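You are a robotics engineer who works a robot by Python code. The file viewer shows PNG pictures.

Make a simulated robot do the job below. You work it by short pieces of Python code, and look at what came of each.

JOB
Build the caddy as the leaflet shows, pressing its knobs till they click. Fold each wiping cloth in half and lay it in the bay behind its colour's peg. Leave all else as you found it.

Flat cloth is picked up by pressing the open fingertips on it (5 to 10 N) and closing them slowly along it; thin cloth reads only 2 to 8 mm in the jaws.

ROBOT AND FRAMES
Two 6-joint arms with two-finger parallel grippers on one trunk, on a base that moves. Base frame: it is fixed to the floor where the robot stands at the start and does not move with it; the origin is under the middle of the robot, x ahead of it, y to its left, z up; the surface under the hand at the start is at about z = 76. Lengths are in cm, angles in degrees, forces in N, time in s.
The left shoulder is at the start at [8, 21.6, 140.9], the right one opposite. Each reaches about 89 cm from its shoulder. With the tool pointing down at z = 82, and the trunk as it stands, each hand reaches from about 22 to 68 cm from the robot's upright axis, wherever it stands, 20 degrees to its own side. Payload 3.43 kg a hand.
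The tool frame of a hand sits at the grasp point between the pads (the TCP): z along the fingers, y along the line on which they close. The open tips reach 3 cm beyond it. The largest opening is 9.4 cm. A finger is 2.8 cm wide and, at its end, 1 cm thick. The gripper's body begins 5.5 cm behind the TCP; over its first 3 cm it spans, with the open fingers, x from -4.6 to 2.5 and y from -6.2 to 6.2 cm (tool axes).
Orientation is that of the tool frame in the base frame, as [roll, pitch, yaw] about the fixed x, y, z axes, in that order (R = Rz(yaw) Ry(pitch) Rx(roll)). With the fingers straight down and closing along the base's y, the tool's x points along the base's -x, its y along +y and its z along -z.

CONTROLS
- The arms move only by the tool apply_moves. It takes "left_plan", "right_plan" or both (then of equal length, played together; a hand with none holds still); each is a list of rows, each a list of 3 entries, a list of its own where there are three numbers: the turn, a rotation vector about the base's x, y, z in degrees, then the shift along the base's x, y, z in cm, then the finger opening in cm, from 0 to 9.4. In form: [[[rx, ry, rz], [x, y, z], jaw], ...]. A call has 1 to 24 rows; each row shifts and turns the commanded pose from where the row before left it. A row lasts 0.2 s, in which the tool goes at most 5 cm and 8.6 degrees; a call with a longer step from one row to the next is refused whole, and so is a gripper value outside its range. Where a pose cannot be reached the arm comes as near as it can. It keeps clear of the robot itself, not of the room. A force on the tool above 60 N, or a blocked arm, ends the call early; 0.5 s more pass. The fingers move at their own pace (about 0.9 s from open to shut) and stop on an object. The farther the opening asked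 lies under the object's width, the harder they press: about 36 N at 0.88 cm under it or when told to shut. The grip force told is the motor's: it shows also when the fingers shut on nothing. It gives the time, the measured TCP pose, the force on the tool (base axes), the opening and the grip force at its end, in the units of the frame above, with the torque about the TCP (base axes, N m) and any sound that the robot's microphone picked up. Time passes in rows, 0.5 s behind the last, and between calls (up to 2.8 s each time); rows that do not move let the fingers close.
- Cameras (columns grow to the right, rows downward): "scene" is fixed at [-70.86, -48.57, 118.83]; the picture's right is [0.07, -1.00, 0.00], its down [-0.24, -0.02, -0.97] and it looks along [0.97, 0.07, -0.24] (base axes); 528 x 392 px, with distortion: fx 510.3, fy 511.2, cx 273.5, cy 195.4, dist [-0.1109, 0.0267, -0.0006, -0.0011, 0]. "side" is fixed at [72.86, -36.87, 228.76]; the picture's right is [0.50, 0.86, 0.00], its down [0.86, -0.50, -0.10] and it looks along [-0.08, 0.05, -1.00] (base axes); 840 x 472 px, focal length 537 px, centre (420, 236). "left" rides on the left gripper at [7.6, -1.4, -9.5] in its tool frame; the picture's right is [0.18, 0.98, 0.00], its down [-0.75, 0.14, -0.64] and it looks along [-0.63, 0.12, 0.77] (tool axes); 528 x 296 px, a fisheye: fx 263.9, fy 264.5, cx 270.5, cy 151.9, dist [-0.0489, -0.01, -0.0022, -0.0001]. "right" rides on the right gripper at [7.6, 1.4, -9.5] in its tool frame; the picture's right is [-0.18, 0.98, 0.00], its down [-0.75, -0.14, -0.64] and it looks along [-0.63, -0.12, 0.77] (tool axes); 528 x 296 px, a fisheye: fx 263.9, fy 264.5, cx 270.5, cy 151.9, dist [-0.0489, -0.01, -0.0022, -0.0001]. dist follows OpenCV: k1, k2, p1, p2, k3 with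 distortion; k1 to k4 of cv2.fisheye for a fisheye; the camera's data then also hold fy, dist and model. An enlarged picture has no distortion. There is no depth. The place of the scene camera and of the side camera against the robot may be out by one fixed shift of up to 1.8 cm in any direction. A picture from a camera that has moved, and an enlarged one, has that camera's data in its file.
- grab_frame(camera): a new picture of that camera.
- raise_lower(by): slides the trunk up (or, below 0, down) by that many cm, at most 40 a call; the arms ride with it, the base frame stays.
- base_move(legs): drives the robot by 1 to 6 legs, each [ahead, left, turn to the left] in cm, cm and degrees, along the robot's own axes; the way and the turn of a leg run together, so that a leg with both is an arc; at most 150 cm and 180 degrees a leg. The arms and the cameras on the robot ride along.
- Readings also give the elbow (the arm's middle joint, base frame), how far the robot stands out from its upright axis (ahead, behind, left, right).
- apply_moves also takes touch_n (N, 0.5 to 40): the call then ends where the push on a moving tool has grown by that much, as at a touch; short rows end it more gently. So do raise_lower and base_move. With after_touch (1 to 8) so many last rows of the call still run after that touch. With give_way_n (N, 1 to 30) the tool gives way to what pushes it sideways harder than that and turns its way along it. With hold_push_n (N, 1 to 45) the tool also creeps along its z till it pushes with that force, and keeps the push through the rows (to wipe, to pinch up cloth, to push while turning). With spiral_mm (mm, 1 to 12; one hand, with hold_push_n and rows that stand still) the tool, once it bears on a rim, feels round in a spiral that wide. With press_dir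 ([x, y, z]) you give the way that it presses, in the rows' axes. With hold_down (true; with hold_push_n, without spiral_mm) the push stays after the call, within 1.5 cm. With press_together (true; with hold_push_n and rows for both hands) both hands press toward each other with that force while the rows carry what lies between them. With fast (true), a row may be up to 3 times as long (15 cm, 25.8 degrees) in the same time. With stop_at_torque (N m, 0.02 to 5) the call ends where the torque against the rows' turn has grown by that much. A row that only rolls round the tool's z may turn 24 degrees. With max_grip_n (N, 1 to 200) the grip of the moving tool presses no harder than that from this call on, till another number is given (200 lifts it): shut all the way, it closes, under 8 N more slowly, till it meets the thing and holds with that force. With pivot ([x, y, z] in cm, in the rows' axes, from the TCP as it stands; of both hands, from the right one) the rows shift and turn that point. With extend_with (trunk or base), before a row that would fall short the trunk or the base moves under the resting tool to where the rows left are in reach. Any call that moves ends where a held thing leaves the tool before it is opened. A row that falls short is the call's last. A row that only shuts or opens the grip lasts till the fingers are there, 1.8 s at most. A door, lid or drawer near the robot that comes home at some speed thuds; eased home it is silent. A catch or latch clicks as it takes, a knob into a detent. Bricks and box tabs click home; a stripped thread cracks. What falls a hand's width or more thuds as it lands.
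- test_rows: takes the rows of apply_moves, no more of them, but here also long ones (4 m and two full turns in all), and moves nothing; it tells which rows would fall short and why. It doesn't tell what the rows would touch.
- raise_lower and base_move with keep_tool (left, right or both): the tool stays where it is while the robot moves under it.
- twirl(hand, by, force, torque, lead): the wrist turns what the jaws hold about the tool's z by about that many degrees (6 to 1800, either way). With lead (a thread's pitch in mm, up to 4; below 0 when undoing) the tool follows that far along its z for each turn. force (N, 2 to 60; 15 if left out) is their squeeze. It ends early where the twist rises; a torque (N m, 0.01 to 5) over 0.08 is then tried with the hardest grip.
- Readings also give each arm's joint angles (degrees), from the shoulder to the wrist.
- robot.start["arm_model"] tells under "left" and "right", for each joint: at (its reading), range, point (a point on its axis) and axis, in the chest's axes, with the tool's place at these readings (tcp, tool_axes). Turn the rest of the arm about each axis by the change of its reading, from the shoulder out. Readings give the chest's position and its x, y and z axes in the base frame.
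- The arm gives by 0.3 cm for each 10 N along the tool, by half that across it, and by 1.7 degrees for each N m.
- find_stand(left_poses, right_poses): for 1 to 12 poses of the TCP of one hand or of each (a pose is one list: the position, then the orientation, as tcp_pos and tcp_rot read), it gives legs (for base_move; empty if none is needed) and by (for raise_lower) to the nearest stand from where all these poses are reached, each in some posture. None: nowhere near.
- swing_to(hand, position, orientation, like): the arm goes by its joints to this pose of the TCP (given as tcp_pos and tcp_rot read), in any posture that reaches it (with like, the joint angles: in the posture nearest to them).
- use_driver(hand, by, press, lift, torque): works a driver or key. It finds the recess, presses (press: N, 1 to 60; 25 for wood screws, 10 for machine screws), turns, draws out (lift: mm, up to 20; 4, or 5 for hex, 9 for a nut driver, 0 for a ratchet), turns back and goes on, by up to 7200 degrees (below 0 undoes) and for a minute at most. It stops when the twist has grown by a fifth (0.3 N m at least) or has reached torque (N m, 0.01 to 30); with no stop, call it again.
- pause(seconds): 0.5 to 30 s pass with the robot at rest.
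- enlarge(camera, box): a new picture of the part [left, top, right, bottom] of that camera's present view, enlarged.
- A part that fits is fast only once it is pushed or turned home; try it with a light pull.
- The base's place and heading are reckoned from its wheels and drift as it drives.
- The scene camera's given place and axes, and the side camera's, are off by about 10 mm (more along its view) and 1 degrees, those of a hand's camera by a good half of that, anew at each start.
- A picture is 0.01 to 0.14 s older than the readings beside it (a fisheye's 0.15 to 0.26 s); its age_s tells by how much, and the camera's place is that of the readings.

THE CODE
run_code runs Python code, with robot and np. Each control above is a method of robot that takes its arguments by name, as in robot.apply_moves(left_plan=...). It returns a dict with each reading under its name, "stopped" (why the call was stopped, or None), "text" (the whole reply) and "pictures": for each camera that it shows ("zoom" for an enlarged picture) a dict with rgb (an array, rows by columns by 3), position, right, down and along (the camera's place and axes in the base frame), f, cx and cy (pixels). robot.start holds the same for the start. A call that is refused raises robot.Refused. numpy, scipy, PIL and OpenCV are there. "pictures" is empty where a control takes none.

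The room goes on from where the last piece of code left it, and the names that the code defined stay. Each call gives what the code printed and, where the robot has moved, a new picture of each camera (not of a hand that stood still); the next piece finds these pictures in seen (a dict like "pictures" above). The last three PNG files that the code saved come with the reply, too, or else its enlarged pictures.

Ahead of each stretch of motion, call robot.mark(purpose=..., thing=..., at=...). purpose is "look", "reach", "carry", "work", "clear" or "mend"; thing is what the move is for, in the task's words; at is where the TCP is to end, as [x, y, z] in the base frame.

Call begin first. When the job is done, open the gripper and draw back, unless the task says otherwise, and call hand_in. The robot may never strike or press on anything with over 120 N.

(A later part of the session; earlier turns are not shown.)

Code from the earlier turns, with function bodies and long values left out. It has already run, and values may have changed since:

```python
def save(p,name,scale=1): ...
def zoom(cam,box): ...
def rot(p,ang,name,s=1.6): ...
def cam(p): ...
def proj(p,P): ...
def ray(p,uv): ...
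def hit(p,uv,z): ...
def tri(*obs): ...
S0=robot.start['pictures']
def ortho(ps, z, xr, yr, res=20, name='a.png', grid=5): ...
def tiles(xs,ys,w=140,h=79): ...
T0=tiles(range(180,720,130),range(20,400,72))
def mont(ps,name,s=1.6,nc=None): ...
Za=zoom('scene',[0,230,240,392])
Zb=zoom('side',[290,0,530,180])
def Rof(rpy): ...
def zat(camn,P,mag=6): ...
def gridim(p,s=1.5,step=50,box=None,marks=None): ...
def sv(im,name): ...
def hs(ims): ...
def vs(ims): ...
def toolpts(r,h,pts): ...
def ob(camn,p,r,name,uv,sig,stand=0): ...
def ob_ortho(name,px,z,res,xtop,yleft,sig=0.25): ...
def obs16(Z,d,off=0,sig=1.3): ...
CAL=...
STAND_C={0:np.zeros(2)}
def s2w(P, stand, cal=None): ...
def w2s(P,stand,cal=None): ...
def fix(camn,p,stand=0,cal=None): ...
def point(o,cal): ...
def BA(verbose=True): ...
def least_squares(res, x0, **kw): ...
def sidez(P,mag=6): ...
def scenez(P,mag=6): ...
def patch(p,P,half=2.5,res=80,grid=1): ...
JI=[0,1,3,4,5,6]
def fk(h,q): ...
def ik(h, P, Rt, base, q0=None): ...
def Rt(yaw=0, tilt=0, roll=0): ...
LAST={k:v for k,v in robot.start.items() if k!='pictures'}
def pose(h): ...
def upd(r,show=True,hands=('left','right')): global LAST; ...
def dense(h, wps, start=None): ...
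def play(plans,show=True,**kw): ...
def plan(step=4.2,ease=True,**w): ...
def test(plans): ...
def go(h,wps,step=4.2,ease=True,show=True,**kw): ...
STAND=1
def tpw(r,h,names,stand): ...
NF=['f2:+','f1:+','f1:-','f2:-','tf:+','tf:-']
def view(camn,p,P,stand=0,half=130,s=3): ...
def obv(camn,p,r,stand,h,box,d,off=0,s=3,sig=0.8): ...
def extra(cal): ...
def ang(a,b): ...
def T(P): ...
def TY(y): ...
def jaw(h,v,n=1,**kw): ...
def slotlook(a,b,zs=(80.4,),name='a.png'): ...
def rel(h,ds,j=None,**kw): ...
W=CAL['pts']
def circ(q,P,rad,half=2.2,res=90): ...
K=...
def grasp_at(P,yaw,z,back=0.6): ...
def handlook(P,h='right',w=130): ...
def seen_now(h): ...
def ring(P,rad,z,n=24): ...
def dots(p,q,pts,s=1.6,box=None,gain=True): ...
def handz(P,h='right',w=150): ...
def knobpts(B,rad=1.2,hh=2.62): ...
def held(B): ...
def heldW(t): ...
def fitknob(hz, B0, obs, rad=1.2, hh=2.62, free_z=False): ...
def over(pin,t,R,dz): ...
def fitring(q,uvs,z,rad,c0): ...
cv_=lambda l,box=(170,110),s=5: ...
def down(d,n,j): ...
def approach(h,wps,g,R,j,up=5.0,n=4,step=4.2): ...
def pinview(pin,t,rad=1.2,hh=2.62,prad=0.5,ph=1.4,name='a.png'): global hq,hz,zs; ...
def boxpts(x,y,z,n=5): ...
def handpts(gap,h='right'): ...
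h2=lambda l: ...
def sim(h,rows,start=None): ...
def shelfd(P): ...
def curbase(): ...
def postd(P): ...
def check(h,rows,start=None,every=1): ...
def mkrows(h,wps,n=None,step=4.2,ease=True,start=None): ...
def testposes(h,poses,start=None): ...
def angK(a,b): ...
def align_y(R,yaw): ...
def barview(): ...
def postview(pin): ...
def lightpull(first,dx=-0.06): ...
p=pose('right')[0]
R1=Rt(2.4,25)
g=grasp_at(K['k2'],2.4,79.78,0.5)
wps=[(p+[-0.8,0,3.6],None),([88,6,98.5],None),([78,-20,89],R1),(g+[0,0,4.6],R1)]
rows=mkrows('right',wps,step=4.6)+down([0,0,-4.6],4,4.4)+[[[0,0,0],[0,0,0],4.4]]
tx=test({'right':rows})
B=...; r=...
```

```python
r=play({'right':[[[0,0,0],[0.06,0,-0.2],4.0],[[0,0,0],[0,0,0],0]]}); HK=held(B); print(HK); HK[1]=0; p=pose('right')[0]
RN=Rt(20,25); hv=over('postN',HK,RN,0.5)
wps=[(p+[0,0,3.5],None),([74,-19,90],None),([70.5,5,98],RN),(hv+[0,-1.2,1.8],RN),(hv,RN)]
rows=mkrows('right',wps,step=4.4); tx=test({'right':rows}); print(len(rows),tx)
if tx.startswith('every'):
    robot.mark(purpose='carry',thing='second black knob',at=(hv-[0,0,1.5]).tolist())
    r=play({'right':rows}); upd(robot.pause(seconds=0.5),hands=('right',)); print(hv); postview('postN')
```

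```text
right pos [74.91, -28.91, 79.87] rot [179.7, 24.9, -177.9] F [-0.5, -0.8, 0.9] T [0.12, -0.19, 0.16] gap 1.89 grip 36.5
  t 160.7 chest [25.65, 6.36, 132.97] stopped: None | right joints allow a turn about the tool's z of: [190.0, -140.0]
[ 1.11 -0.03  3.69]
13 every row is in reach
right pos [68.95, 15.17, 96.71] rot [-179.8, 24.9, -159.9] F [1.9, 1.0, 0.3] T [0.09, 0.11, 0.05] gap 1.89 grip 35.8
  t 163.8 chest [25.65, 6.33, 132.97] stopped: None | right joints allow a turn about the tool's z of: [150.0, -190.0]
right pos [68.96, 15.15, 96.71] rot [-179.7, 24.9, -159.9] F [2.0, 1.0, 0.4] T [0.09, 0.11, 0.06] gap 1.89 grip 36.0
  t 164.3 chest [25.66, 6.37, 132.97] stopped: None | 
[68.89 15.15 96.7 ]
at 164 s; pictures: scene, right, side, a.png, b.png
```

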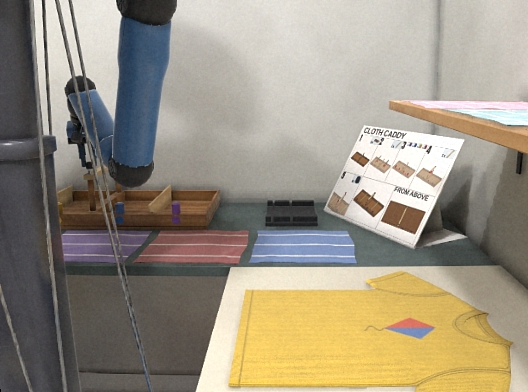

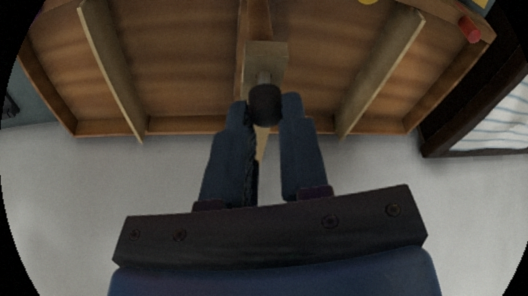

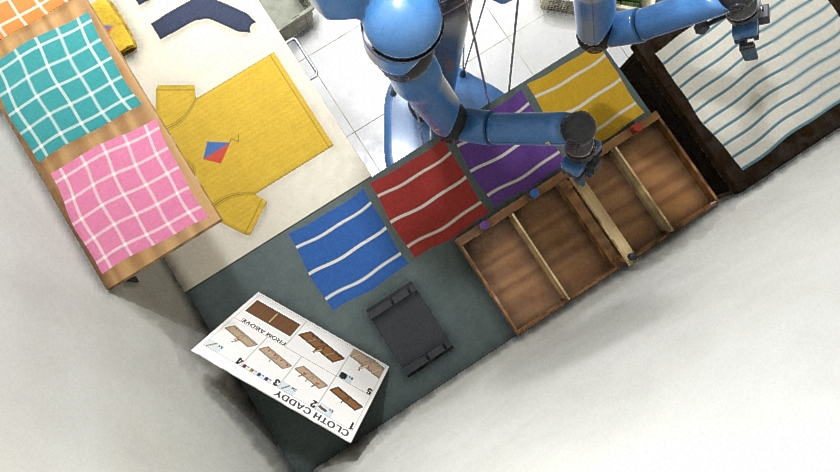

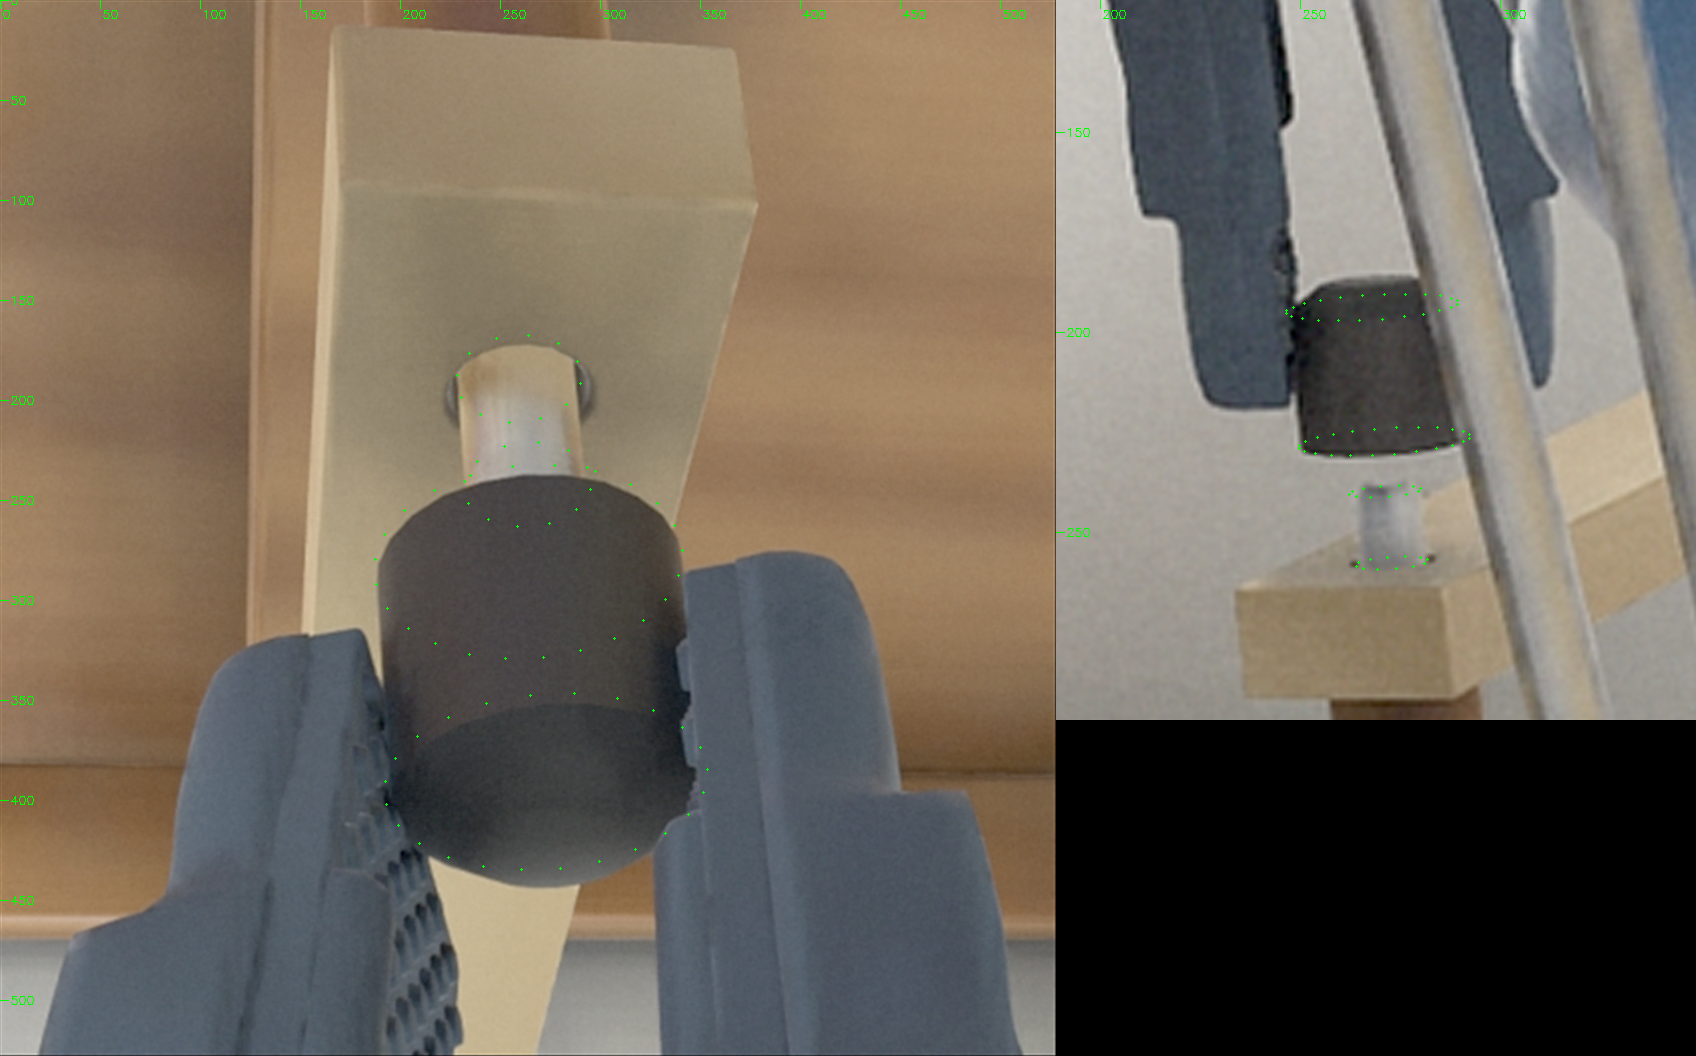

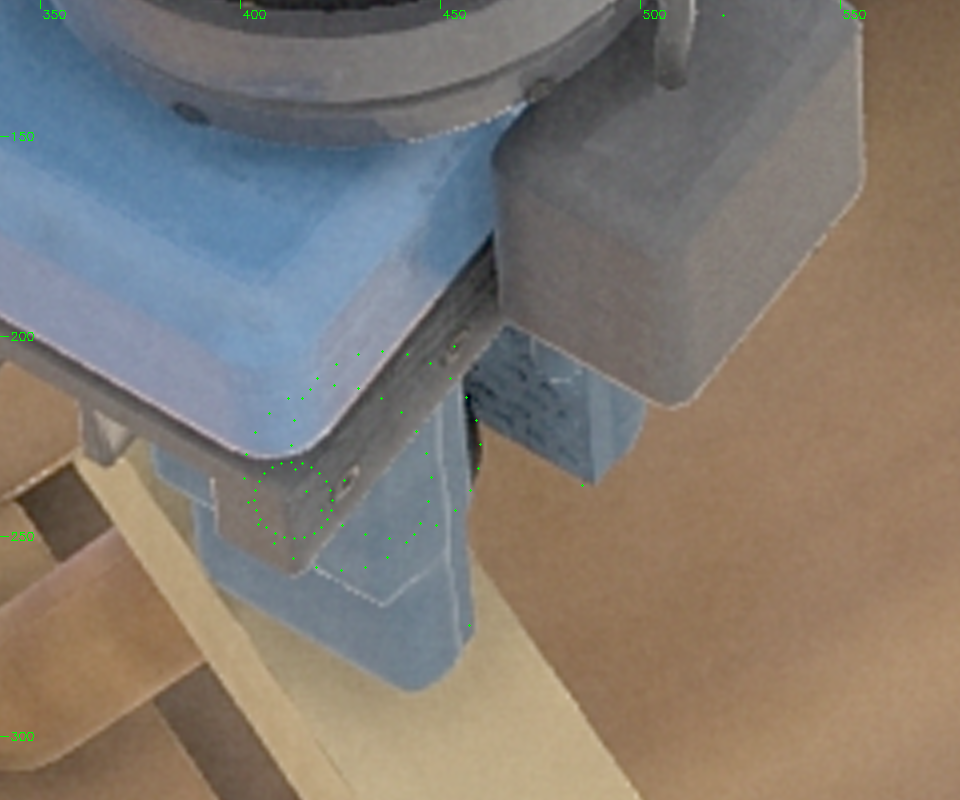

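```python
robot.mark(purpose='work',thing='second black knob',at=[68.9,15.15,95.2])
r=rel('right',[[-0.07,-0.02,-0.25]]+[[0,0,-0.25]]*7,touch_n=8)
if LAST['right_tcp_pos'][2]<95.7:
    r=rel('right',[[0,0,0]]*5,hold_push_n=30,press_dir=[0.05,0.02,-1])
    if 'snap' in r['text']: lightpull(1.1)
postview('postN')
```

```text
right pos [68.88, 15.21, 95.38] rot [-179.8, 24.9, -159.8] F [1.1, -0.1, 2.2] T [-0.06, -0.17, 0.01] gap 1.89 grip 36.1
  t 166.4 chest [25.66, 6.37, 132.96] stopped: stopped in row 8 (right hand): the force on the tool changed by as much as was asked; the commanded pose now lies on the row's line, as far along as the tool got | right joints allow a turn about the tool's z of: [150.0, -190.0] / stopped in row 8 (right hand): the force on the tool changed by as much as was asked; the commanded pose now lies on the row's line, as far along as the tool got
right pos [68.85, 15.15, 95.18] rot [-179.9, 26.1, -160.1] F [1.3, -3.7, 27.5] T [-0.03, -0.37, 0.05] gap 1.89 grip 35.7
  t 167.7 chest [25.39, 6.25, 132.98] stopped: None | right joints allow a turn about the tool's z of: [150.0, -190.0] / heard: snap
k 20.18181818181818 f1 5.3 d 0.41126126126126133
right pos [68.9, 15.16, 95.18] rot [179.9, 25.2, -160.2] F [0.7, 1.4, -3.5] T [-0.19, -0.21, 0.13] gap 1.89 grip 36.1
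  t 169.0 chest [25.65, 6.39, 132.96] stopped: None | right joints allow a turn about the tool's z of: [150.0, -190.0]
rose 0.0
at 169 s; pictures: scene, right, side, a.png, b.png
```

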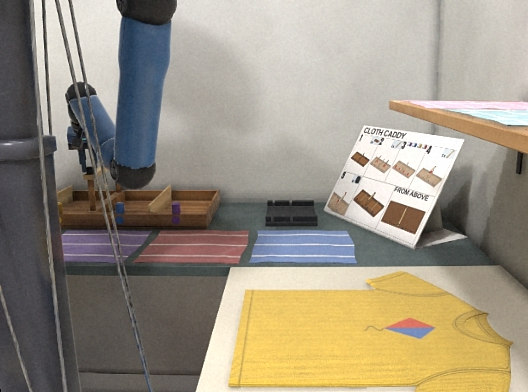

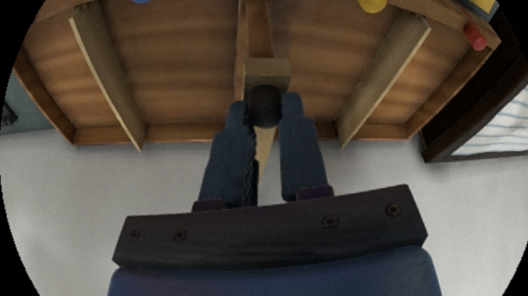

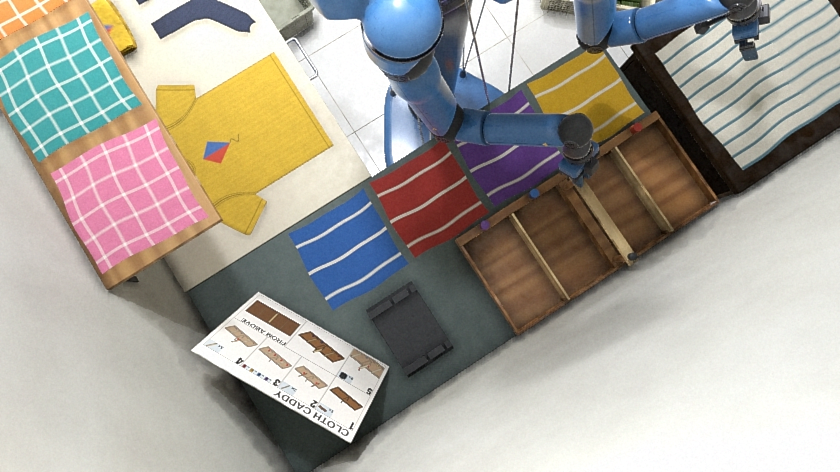

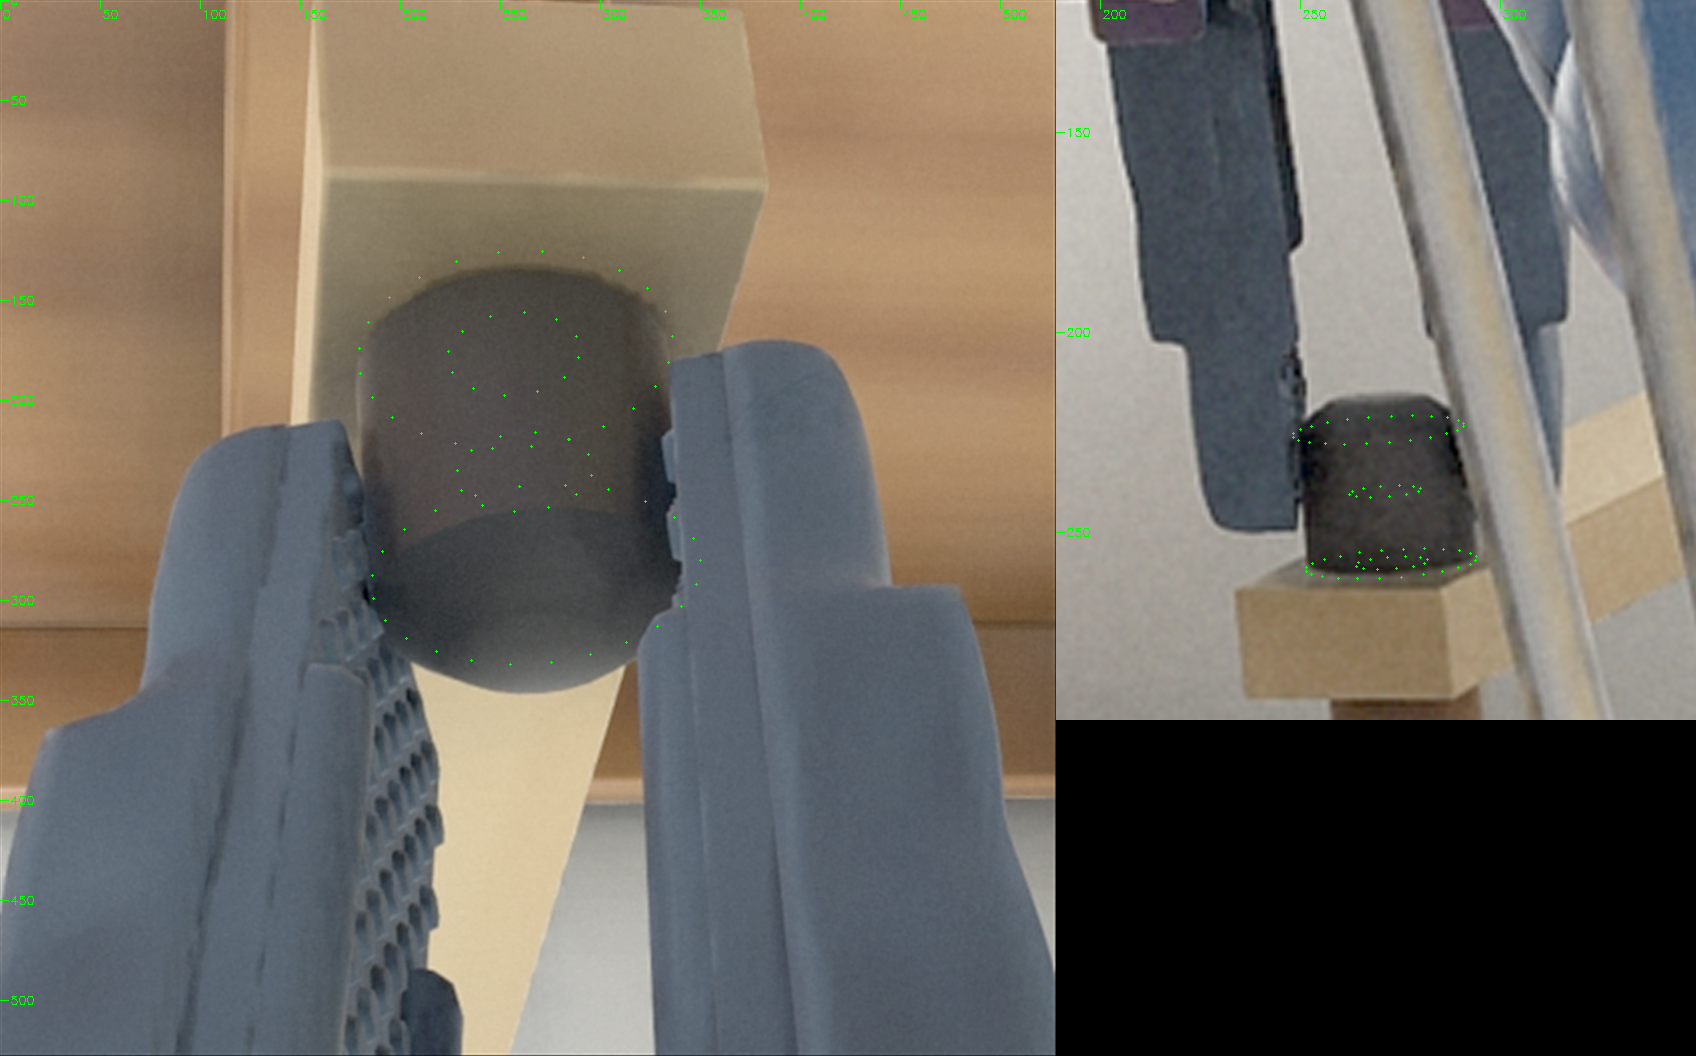

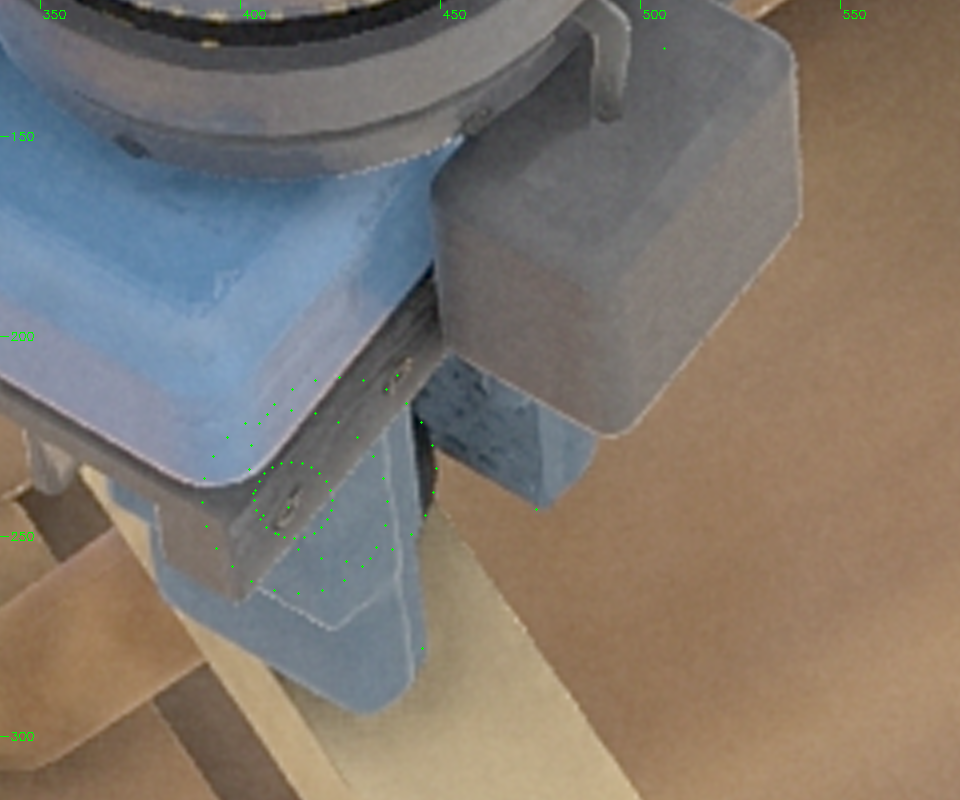

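```python
Fs=fix('side',S0['side']);Fc=fix('scene',S0['scene'])
sv(gridim(S0['scene'],4,step=20,box=(0,0,240,392)),'a.png')
sv(gridim(Zb,1.9,step=50),'b.png')
Zk=zoom('side',[500,0,700,112]); sv(gridim(Zk,1.5),'c.png')
print(LAST['stands out'])
```

```text
[46.0, 41.0, 64.0, 35.0]
at 169 s; pictures: a.png, b.png, c.png
```

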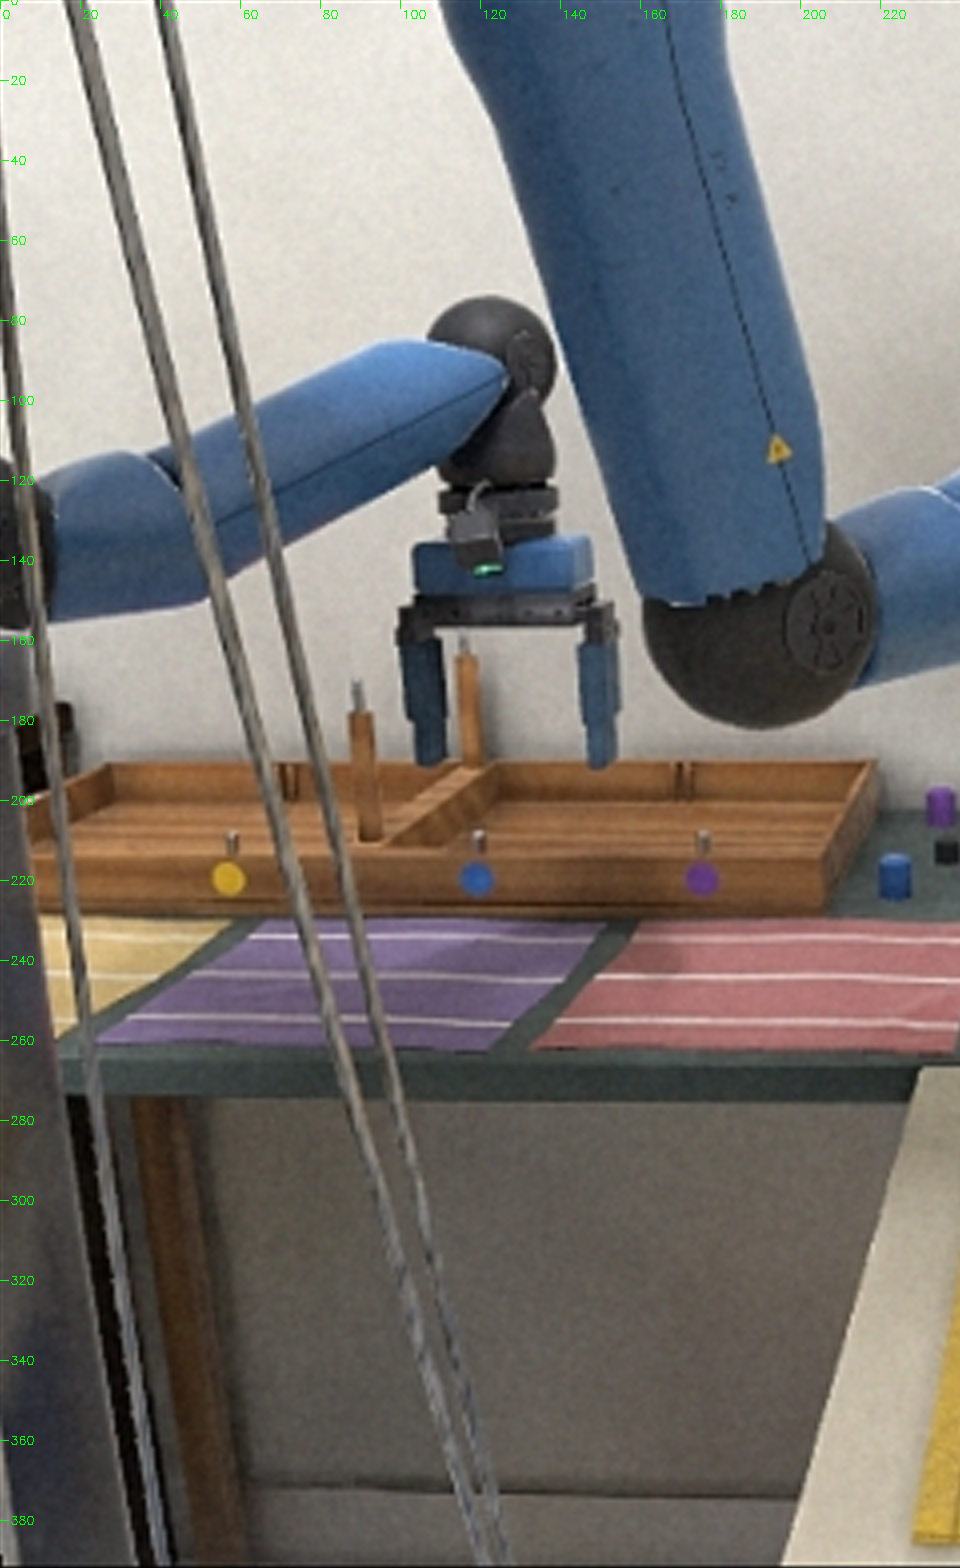

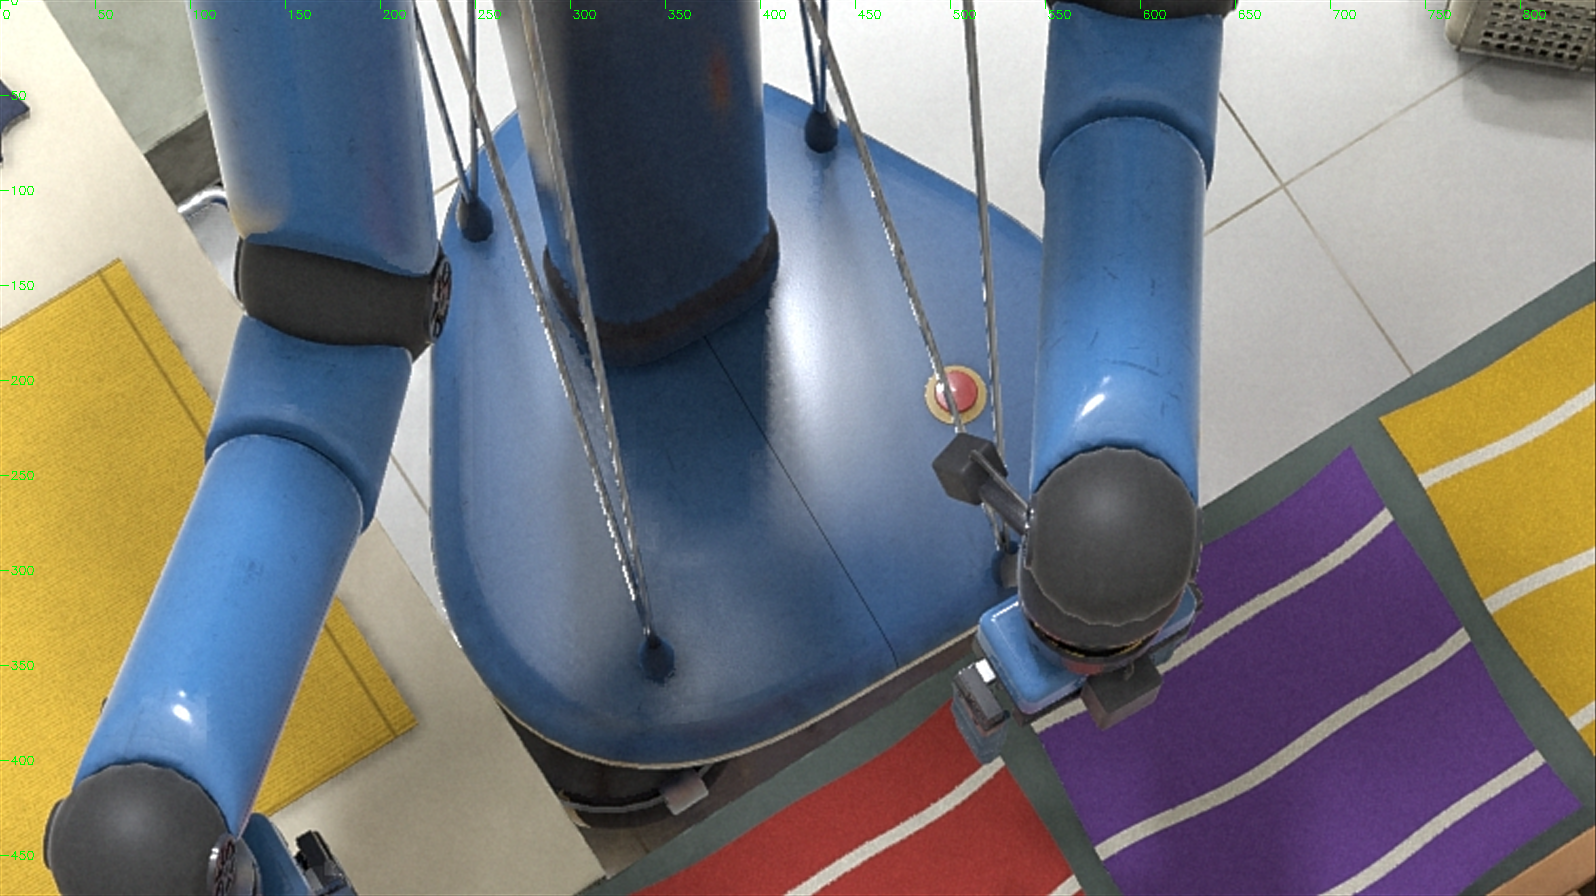

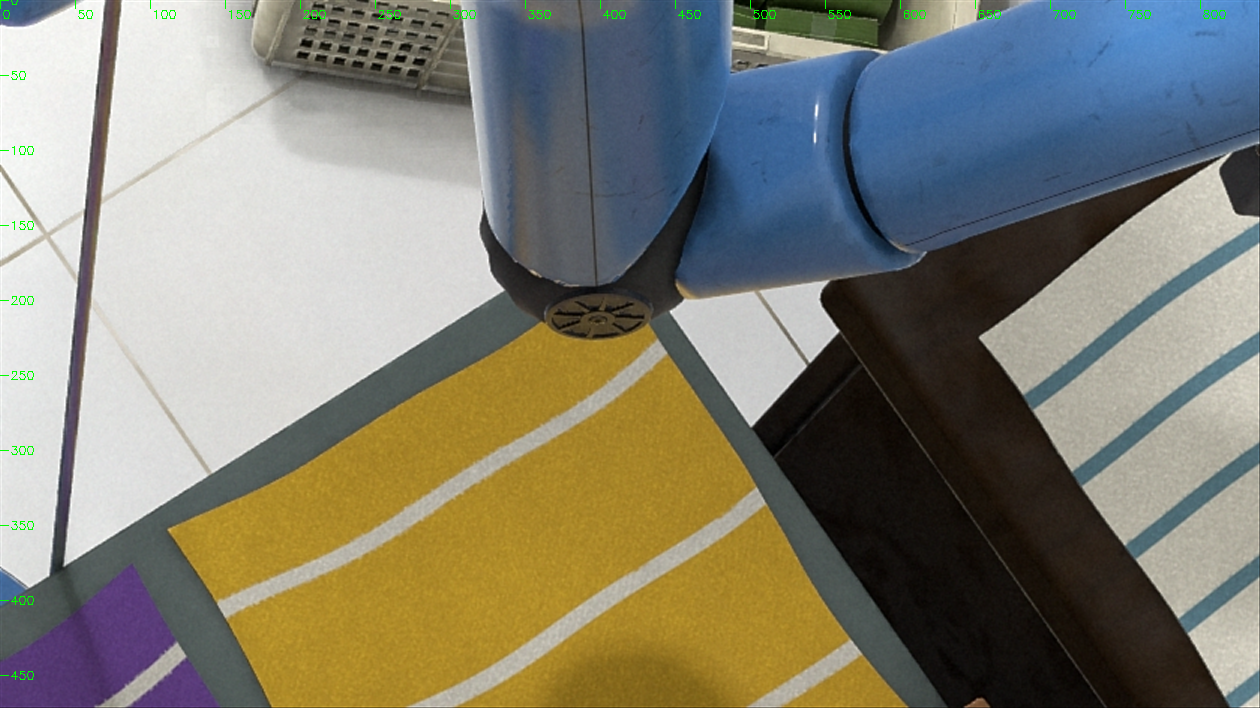

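```python
def plane(q,a,b):
    o,d1=ray(q,a); _,d2=ray(q,b); n=np.cross(d1,d2); n/=np.linalg.norm(n); return n,n@o
def lineat(p1,p2,z):
    A=np.array([p1[0][:2],p2[0][:2]]); b=np.array([p1[1]-p1[0][2]*z,p2[1]-p2[0][2]*z]); return np.linalg.solve(A,b)
qb=fix('side',Zb)
cs_=[plane(Fc,(19.5,0),(120,391)),plane(Fc,(41,0),(126,391))]; ss_=[plane(qb,(445/1.9,0),(646/1.9,620/1.9)),plane(qb,(522/1.9,0),(650/1.9,620/1.9))]
for i in range(2):
    for j in range(2): print(i,j,[lineat(cs_[i],ss_[j],z) for z in(30,74,105,130)])
for z in (25,30,35): print(z,'anchor',hit(qb,(656/1.9,660/1.9),z),'front mid',hit(qb,(898/1.9,665/1.9),z),'corner',hit(qb,(540/1.9,735/1.9),z))
for z in (5,12): print(z,'wheel',hit(qb,(575/1.9,822/1.9),z),hit(qb,(510/1.9,735/1.9),z))
qa=fix('scene',Za); sv(gridim(Za,2,step=50),'a.png')
print('leg foot',hit(qa,(235/2,783/2),0),hit(qa,(272/2,783/2),0),hit(qa,(288/2,768/2),0))
qk=fix('side',Zk); print('basket',[hit(qk,(252/1.5,50/1.5),z) for z in(15,25)],hit(qk,(275/1.5,70/1.5),0))
```

```text
0 0 [array([ 13.86, -15.82]), array([  2.64, -14.82]), array([ -5.27, -14.12]), array([-11.65, -13.55])]
0 1 [array([ 14.05, -15.71]), array([  6.02, -13.  ]), array([  0.35, -11.08]), array([-4.21, -9.54])]
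1 0 [array([ 14.11, -15.87]), array([  4.43, -15.22]), array([ -2.38, -14.75]), array([ -7.88, -14.38])]
1 1 [array([ 14.27, -15.79]), array([  7.73, -13.57]), array([  3.11, -12.01]), array([ -0.61, -10.75])]
25 anchor [ 14.22 -15.95  25.  ] front mid [24.02  0.09 25.  ] corner [ 14.87 -26.68  25.  ]
30 anchor [ 15.68 -16.44  30.  ] front mid [25.24 -0.79 30.  ] corner [ 16.31 -26.9   30.  ]
35 anchor [ 17.14 -16.92  35.  ] front mid [26.46 -1.67 35.  ] corner [ 17.76 -27.12  35.  ]
5 wheel [ 17.13 -26.97   5.  ] [  7.81 -28.     5.  ]
12 wheel [ 18.9  -27.25  12.  ] [  9.87 -28.24  12.  ]
leg foot [89.69 48.97  0.  ] [89.86 45.7   0.  ] [91.98 45.29  0.  ]
basket [array([-1.64, 68.75, 15.  ]), array([ 1.89, 63.84, 25.  ])] [-4.85 76.74  0.  ]
at 169 s; pictures: a.png
```

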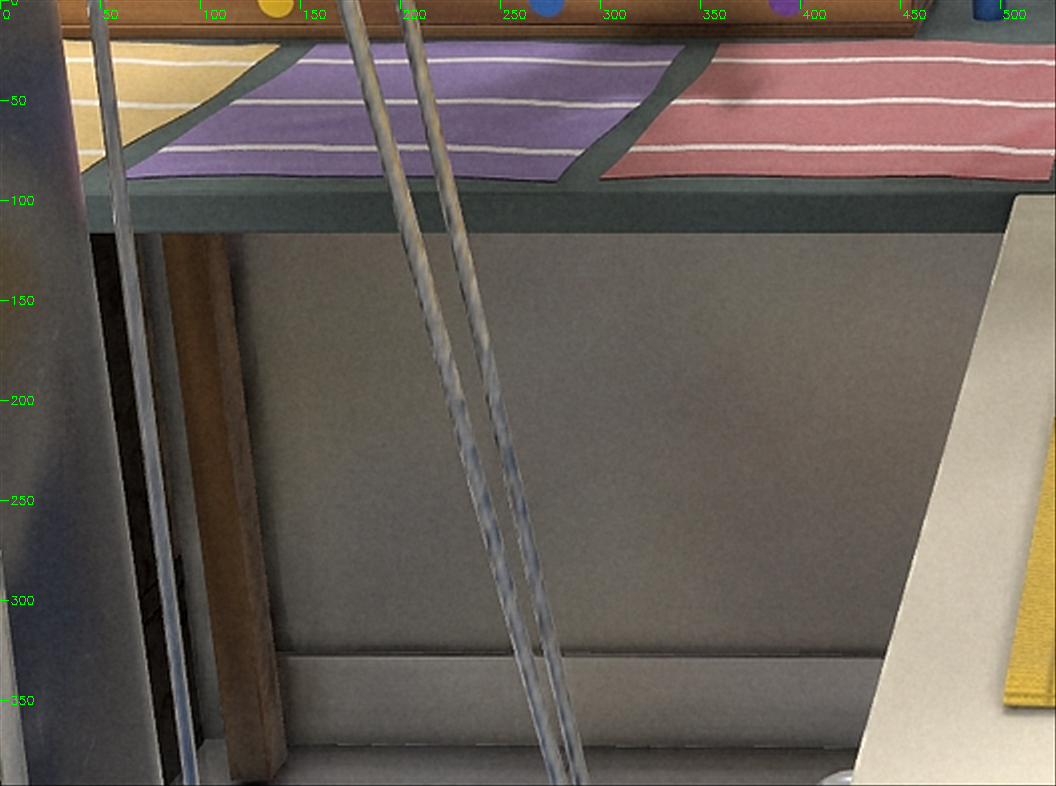

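```python
CL={}
for k,n in dict(yellow='cY',purple='cP',red='cR',blue='cB').items():
    print(k,{c:W[n+'_'+c][:2] for c in('FL','FR','NL','NR') if n+'_'+c in W})
TA=2.4; ex=np.array([np.cos(np.radians(TA)),np.sin(np.radians(TA)),0]); ey=np.array([-ex[1],ex[0],0])
s1=(W['sl1N']+W['sl1F'])/2; s2=(W['sl2N']+W['sl2F'])/2; mid=(s1+s2)/2; print(s1,s2,mid)
BAY=dict(purple=s1-8.1*ey,blue=s1+8.1*ey,yellow=s2-8.1*ey,red=s2+8.1*ey)
for k in BAY: BAY[k]=BAY[k]*[1,1,0]; print(k,BAY[k])
GP=np.array([0.9,0,2.6])
def pair(C,phi,z,far,tilt=(20,20),dyaw=(0,0),roll=(0,0),s=10.0):
    # C world xy of the fold line's middle, z height of the grip points; tuples are (far,near)
    out={}; d=np.array([np.cos(np.radians(phi)),np.sin(np.radians(phi)),0])
    for i,h in enumerate((far,'right' if far=='left' else 'left')):
        R=Rt(phi+dyaw[i],tilt[i],roll[i]); G=np.array([C[0],C[1],z])+d*s*(1 if i==0 else -1)
        out[h]=(G-R@GP,R)
    return out
def armcloud(h,p,R,pts,gap=1.0):
    A=np.vstack([np.linspace(pts[1],pts[3],10),np.linspace(pts[3],pts[5],10)]); rad=np.r_[np.full(10,5.6),np.linspace(5.6,4.4,10)]
    Hh=p+handpts(gap,h)@R.T
    return np.vstack([A,Hh]),np.r_[rad,np.zeros(len(Hh))]
from scipy.spatial.distance import cdist
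def envd(P,rad):
    Q=(P-mid*[1,1,0])@np.stack([ex,ey,[0,0,1]],1)
    def box(lo,hi): return (np.linalg.norm(np.maximum(np.maximum(np.array(lo)-Q,Q-np.array(hi)),0),axis=1)-rad).min()
    return dict(handle=min(box((-13.8,-1.3,89.9),(13.8,1.3,91.4)),box((-13,-1,80),(-11,1,93.4)),box((11,-1,80),(13,1,93.4))),wall=(15.9-Q[:,0]-rad).min(),
      div=min(box((-14,-17.6,76),(14,-17,82.5)),box((-14,17,76),(14,17.6,82.5))),rim=min(box((-16.4,-34,76),(14.8,-33.2,80.4)),box((-16.4,33.2,76),(14.8,34,80.4)),box((-16.4,-34,76),(-14,34,80.4)),box((14,-34,76),(14.8,34,80.4)),box((-14,-1.4,76),(14,1.4,80.4))),
      peg=min(box((-16.4,y-1.2,80),(-14,y+1.2,83.5)) for y in(-25.4,-9.2,9.2,25.4)),chest=box((-38,36,0),(15,90,86.5)))
def evalpair(pp,base,gap=1.0,label='',q0=None,verbose=True):
    res={};cl={}
    for h,(p,R) in pp.items():
        q,e,pts=ik(h,p,R,base,None if q0 is None else q0[h]); res[h]=(q,e); cl[h]=armcloud(h,p,R,pts,gap)
    d=(cdist(cl['left'][0],cl['right'][0])-cl['left'][1][:,None]-cl['right'][1][None]).min()
    E=envd(np.vstack([cl[h][0] for h in cl]),np.r_[cl['left'][1],cl['right'][1]])
    if verbose: print(label,'L e%.1f'%res['left'][1],res['left'][0].round(0)[JI],'R e%.1f'%res['right'][1],res['right'][0].round(0)[JI],'arms %.1f'%d,{k:round(float(v),1) for k,v in E.items() if v<5})
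    return res,d,E
b=BAY['purple']
for cz in(128,133,138,143):
    base=(26.05,6.4,0.25,cz); print('chest',cz)
    evalpair(pair((51.3,8.4),92.4,76.7,'left'),base,4.5,'pick')
    evalpair(pair((52,7),88,89,'left',roll=(15,15)),base,1,'lift')
    evalpair(pair((58,0),55,96,'left',roll=(20,20)),base,1,'turn')
    evalpair(pair((70,-9),20,96,'left',(25,22),(-10,0),(10,5)),base,1,'over')
    evalpair(pair(b-6*ey,2.4,96,'left',(27,22),(-20,10)),base,1,'above')
    evalpair(pair(b-6*ey,2.4,88,'left',(27,22),(-20,10)),base,1,'hem')
    evalpair(pair(b+4*ey,2.4,79,'left',(27,22),(-20,10)),base,2,'end')
```

```text
yellow {'FL': array([62.5 , 48.13]), 'FR': array([63.13, 23.36]), 'NL': array([37.33, 47.87]), 'NR': array([37.91, 23.  ])}
purple {'FL': array([63.67, 20.99]), 'FR': array([64.19, -3.81]), 'NL': array([38.48, 20.58])}
red {'FL': array([64.76, -6.08]), 'FR': array([ 65.34, -30.96]), 'NR': array([ 40.32, -31.34])}
blue {'FL': array([ 65.92, -33.22]), 'FR': array([ 66.54, -58.11]), 'NL': array([ 40.87, -33.67]), 'NR': array([ 41.44, -58.37])}
[82.56 -1.41 80.4 ] [81.1  33.13 80.4 ] [81.83 15.86 80.4 ]
purple [82.9  -9.51  0.  ]
blue [82.22  6.68  0.  ]
yellow [81.44 25.04  0.  ]
red [80.76 41.23  0.  ]
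chest 128
pick L e2.5 [ -43.  -21.  125.  -16. -115.  129.] R e0.0 [-20. -26. 131.  19. -99. -68.] arms 4.5 {}
lift L e15.0 [ -33.  -23.  136.  -11. -115.  117.] R e7.4 [ -18.  -22.  143.   28. -115.  -58.] arms 4.4 {}
turn L e18.2 [ -41.   10.  110.  -29. -115.   80.] R e10.6 [   0.  -22.  147.   35. -115.  -38.] arms 4.4 {}
over L e0.1 [ -46.   39.   85.  -29. -115.   44.] R e5.8 [   6.  -10.  147.   17. -115.  -16.] arms 3.6 {}
above L e0.0 [-39.  58.  49. -10. -81.  21.] R e3.4 [   5.    6.  135.    7. -115.  -12.] arms 3.9 {'wall': 3.3}
hem L e0.0 [-39.  56.  37. -10. -68.  23.] R e0.0 [   5.    2.  129.    7. -109.  -14.] arms 3.9 {'wall': 3.3}
end L e0.0 [-32.  40.  52.  -7. -66.  15.] R e0.0 [-13.  -4. 117.  -0. -91.   1.] arms 3.9 {'wall': 3.1, 'div': 0.7, 'rim': 1.2, 'peg': 1.9}
chest 133
pick L e0.0 [ -44.  -18.  117.  -15. -113.  132.] R e0.0 [-20. -27. 123.  19. -90. -71.] arms 4.5 {}
lift L e11.7 [ -34.  -20.  128.  -10. -115.  120.] R e4.4 [ -15.  -21.  135.   27. -115.  -62.] arms 4.4 {}
turn L e14.9 [ -41.   10.  104.  -26. -115.   84.] R e7.1 [   1.  -25.  147.   32. -115.  -42.] arms 4.4 {}
over L e0.0 [ -46.   36.   81.  -28. -109.   47.] R e1.7 [   6.  -13.  147.   16. -115.  -17.] arms 3.6 {}
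above L e0.0 [-39.  56.  42. -10. -73.  22.] R e0.1 [   5.    5.  131.    7. -115.  -13.] arms 3.9 {'wall': 3.3}
hem L e0.1 [-39.  64.  12. -12. -51.  27.] R e0.0 [   5.   -2.  123.    6. -100.  -15.] arms 3.9 {'wall': 3.3}
end L e0.0 [-32.  43.  38.  -8. -54.  17.] R e0.0 [-13.  -6. 110.  -0. -82.   1.] arms 3.9 {'wall': 3.1, 'div': 0.7, 'rim': 1.2, 'peg': 1.9}
chest 138
pick L e0.0 [ -44.  -18.  108.  -14. -104.  135.] R e0.0 [-20. -26. 113.  19. -82. -74.] arms 4.5 {}
lift L e8.4 [ -35.  -16.  119.   -9. -115.  122.] R e1.4 [ -13.  -19.  128.   26. -115.  -67.] arms 4.4 {}
turn L e11.5 [ -41.   11.   97.  -23. -115.   88.] R e4.2 [   4.  -25.  141.   31. -115.  -47.] arms 4.4 {}
over L e0.0 [ -46.   33.   76.  -27. -103.   51.] R e0.0 [   6.  -19.  144.   14. -106.  -20.] arms 3.6 {}
above L e0.0 [-39.  57.  31. -11. -64.  24.] R e0.0 [   5.    0.  126.    6. -105.  -14.] arms 3.9 {'wall': 3.3}
hem L e1.8 [-39.  59.  12. -13. -46.  28.] R e0.0 [  5.  -5. 116.   6. -90. -16.] arms 3.9 {'wall': 3.3}
end L e0.9 [-32.  51.  12. -10. -37.  20.] R e0.0 [-13.  -6. 101.  -0. -73.   1.] arms 3.9 {'wall': 3.1, 'div': 0.7, 'rim': 1.2, 'peg': 1.9}
chest 143
pick L e0.0 [-44. -17.  98. -14. -96. 137.] R e0.0 [-20. -24. 103.  20. -74. -77.] arms 4.5 {}
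lift L e4.9 [ -36.  -13.  111.   -9. -115.  123.] R e0.0 [ -12.  -19.  120.   24. -110.  -71.] arms 4.4 {}
turn L e7.9 [ -42.   12.   91.  -21. -115.   91.] R e1.4 [   7.  -23.  134.   30. -115.  -53.] arms 4.4 {}
over L e0.0 [-46.  32.  70. -26. -95.  54.] R e0.0 [  6. -23. 137.  14. -96. -23.] arms 3.6 {}
above L e0.7 [-39.  62.  12. -12. -49.  27.] R e0.0 [  5.  -3. 120.   6. -96. -15.] arms 3.9 {'wall': 3.3}
hem L e3.9 [-39.  56.  12. -13. -41.  29.] R e0.0 [  5.  -6. 109.   6. -81. -17.] arms 3.9 {'wall': 3.3}
end L e3.7 [-31.  47.  12. -11. -32.  21.] R e0.0 [-13.  -5.  91.  -1. -64.   1.] arms 3.9 {'wall': 3.1, 'div': 0.7, 'rim': 1.2, 'peg': 1.9}
at 169 s; pictures: none, as the robot has not moved
```

```python
for cz in(133,137):
    base=(26.05,6.4,0.25,cz); print('chest',cz)
    evalpair(pair((51.3,8.4),92.4,76.7,'left',(20,18)),base,4.5,'pick')
    evalpair(pair((52,7.5),90,83,'left',(20,18),roll=(-15,-15)),base,1,'lift0')
    evalpair(pair((53,6),85,89,'left',(20,18),roll=(-30,-28)),base,1,'lift')
    evalpair(pair((57,0),58,95,'left',(22,22),(-10,0),roll=(-32,-25)),base,1,'turn')
    evalpair(pair((63,-6),35,96,'left',(24,24),(-15,0),roll=(-20,-15)),base,1,'turn2')
    evalpair(pair((72,-11),15,96,'left',(25,24),(-15,0),(-5,-5)),base,1,'over')
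    evalpair(pair(b-6*ey,2.4,96,'left',(27,24),(-15,5)),base,1,'above')
    evalpair(pair(b-6*ey,2.4,88,'left',(27,24),(-15,5)),base[:3]+(cz-8,),1,'hem')
    evalpair(pair(b+4*ey,2.4,79,'left',(27,24),(-15,5)),base[:3]+(cz-8,),2,'end')
    evalpair(pair(b+6*ey,2.4,96,'left',(25,24),(-10,0)),base,1,'above*')
    evalpair(pair(b+6*ey,2.4,88,'left',(25,24),(-10,0)),base[:3]+(cz-8,),1,'hem*')
    evalpair(pair(b-4*ey,2.4,79,'left',(25,24),(-10,0)),base[:3]+(cz-8,),2,'end*')
```

```text
chest 133
pick L e0.0 [ -44.  -18.  117.  -15. -113.  132.] R e0.0 [-22. -26. 123.  17. -91. -69.] arms 4.2 {}
lift0 L e0.0 [ -55.  -22.  130.  -26. -113.  133.] R e0.0 [-29. -36. 138.   8. -80. -59.] arms 4.1 {}
lift L e0.0 [ -65.  -25.  139.  -38. -110.  130.] R e0.6 [-45. -43. 147. -11. -73. -35.] arms 4.2 {}
turn L e0.0 [-48. -14. 142. -22. -95.  81.] R e6.5 [-55. -40. 147. -28. -84.   0.] arms 5.7 {}
turn2 L e0.0 [ -41.   10.  122.  -10. -102.   52.] R e7.0 [-21. -28. 147. -11. -94. -13.] arms 5.4 {}
over L e0.0 [-42.  32.  88. -12. -98.  36.] R e1.7 [  -3.  -12.  147.   -0. -111.  -10.] arms 4.1 {}
above L e0.0 [-40.  57.  40. -12. -73.  28.] R e0.0 [   4.    4.  133.    5. -113.   -8.] arms 3.9 {'wall': 3.3}
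hem L e0.0 [-40.  57.  40. -12. -73.  28.] R e0.0 [   4.    4.  133.    5. -113.   -8.] arms 3.9 {'wall': 3.3}
end L e0.0 [-32.  40.  57.  -9. -72.  20.] R e0.0 [-15.  -3. 122.  -3. -95.   7.] arms 3.9 {'handle': 4.3, 'wall': 3.2, 'div': 0.8, 'rim': 1.3, 'peg': 1.6}
above* L e0.0 [-31.  43.  69. -10. -89.  22.] R e0.0 [ -20.    5.  130.   -8. -113.   13.] arms 1.3 {'wall': 3.4}
hem* L e0.0 [-31.  43.  69. -10. -89.  22.] R e0.0 [ -20.    5.  130.   -8. -113.   13.] arms 1.3 {'wall': 3.4, 'div': 4.9}
end* L e0.3 [-39.  63.  12. -15. -54.  37.] R e0.0 [ -1.  -5. 123.   0. -94.  -1.] arms 4.0 {'wall': 3.3, 'rim': 1.3, 'peg': 1.4}
chest 137
pick L e0.0 [ -44.  -18.  110.  -14. -106.  134.] R e0.0 [-22. -26. 116.  17. -84. -71.] arms 4.2 {}
lift0 L e0.0 [ -55.  -23.  123.  -25. -106.  137.] R e0.0 [-29. -36. 131.   8. -73. -60.] arms 4.1 {}
lift L e0.0 [ -65.  -26.  132.  -37. -103.  135.] R e0.0 [-45. -44. 141. -11. -66. -34.] arms 4.2 {}
turn L e0.0 [-48. -18. 137. -21. -87.  84.] R e3.0 [-50. -45. 147. -24. -78.  -3.] arms 5.7 {}
turn2 L e0.0 [-41.   6. 118. -10. -95.  53.] R e3.6 [-20. -35. 147.  -9. -85. -13.] arms 5.4 {}
over L e0.0 [-42.  30.  84. -12. -92.  38.] R e0.0 [  -3.  -19.  145.   -0. -102.  -10.] arms 4.1 {}
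above L e0.0 [-40.  58.  31. -13. -65.  30.] R e0.0 [   4.   -1.  129.    5. -105.   -9.] arms 3.9 {'wall': 3.3}
hem L e0.0 [-40.  58.  31. -13. -65.  30.] R e0.0 [   4.   -1.  129.    5. -105.   -9.] arms 3.9 {'wall': 3.3}
end L e0.0 [-32.  41.  48. -10. -64.  22.] R e0.0 [-15.  -6. 116.  -3. -87.   7.] arms 3.9 {'wall': 3.2, 'div': 0.8, 'rim': 1.3, 'peg': 1.6}
above* L e0.0 [-31.  41.  65. -10. -83.  23.] R e0.0 [ -20.    1.  127.   -7. -105.   14.] arms 2.4 {'wall': 3.4}
hem* L e0.0 [-31.  41.  65. -10. -83.  23.] R e0.0 [ -20.    1.  127.   -7. -105.   14.] arms 2.4 {'wall': 3.4, 'div': 4.9}
end* L e1.7 [-39.  60.  12. -16. -50.  38.] R e0.0 [ -1.  -7. 118.   0. -87.  -1.] arms 4.0 {'wall': 3.3, 'rim': 1.3, 'peg': 1.4}
at 169 s; pictures: none, as the robot has not moved
```

```python
robot.mark(purpose='clear',thing='second black knob',at=[53,15,99])
r=jaw('right',4.5,show=False); p=pose('right')[0]
r=go('right',[(p+[-0.5,0,2.5],None),(p+[-2.5,-1,4],None)],step=2.5,show=False)
r=upd(robot.base_move(legs=[[-14,0,0]])); print(r['robot x, y, heading'])
def newstand():
    global STAND
    c=np.array(LAST['chest position'][:2]); old=CAL['stand'][STAND]; off=(s2w(np.append(c,0),STAND)-np.append(c,0))[:2]
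    STAND+=1; STAND_C[STAND]=c; CAL['stand'][STAND]=np.array([off[0],off[1],old[2]])
newstand()
def topview(C,hx=16,hy=16,z=76.2,res=30,name='a.png',grid=2,mag=3.2):
    return ortho(fix('side',sidez([C[0],C[1],z],mag)),z,(C[0]-hx,C[0]+hx),(C[1]-hy,C[1]+hy),res=res,name=name,grid=grid)
ortho([fix('side',p_) for p_ in [S0['side']]+T0],76.2,(35,69),(-8,52),res=30,name='a.png',grid=2)
ortho([fix('side',p_) for p_ in [S0['side']]+T0],76.2,(35,69),(-62,-2),res=30,name='b.png',grid=2)
RS=dict(LAST); St=sidez(pose('right')[0]+[-2,0,4]); sv(view('side',St,tpw(RS,'right',NF,STAND),half=160),'c.png')
```

```text
left pos [46.68, 65.12, 105.03] rot [-180.0, 38.2, -124.7] F [-0.5, 0.1, 0.5] T [0.05, -0.1, 0.15] gap 9.4 grip 0.0
right pos [52.69, 14.22, 99.34] rot [-180.0, 25.3, -160.1] F [0.8, 0.5, 0.2] T [0.02, 0.0, -0.02] gap 4.48 grip 0.0
  t 173.1 chest [11.95, 6.39, 132.97] stopped: None | 
[11.98, 6.18, 0.3]
side box (np.int64(300), np.int64(133), np.int64(620), np.int64(453)) pred [[522.4, 178.3], [494.6, 212.2], [425.8, 294.8], [397.7, 328.1], [494.4, 330.8], [426.8, 412.2]]
at 173 s; pictures: scene, right, left, side, a.png, b.png, c.png
```

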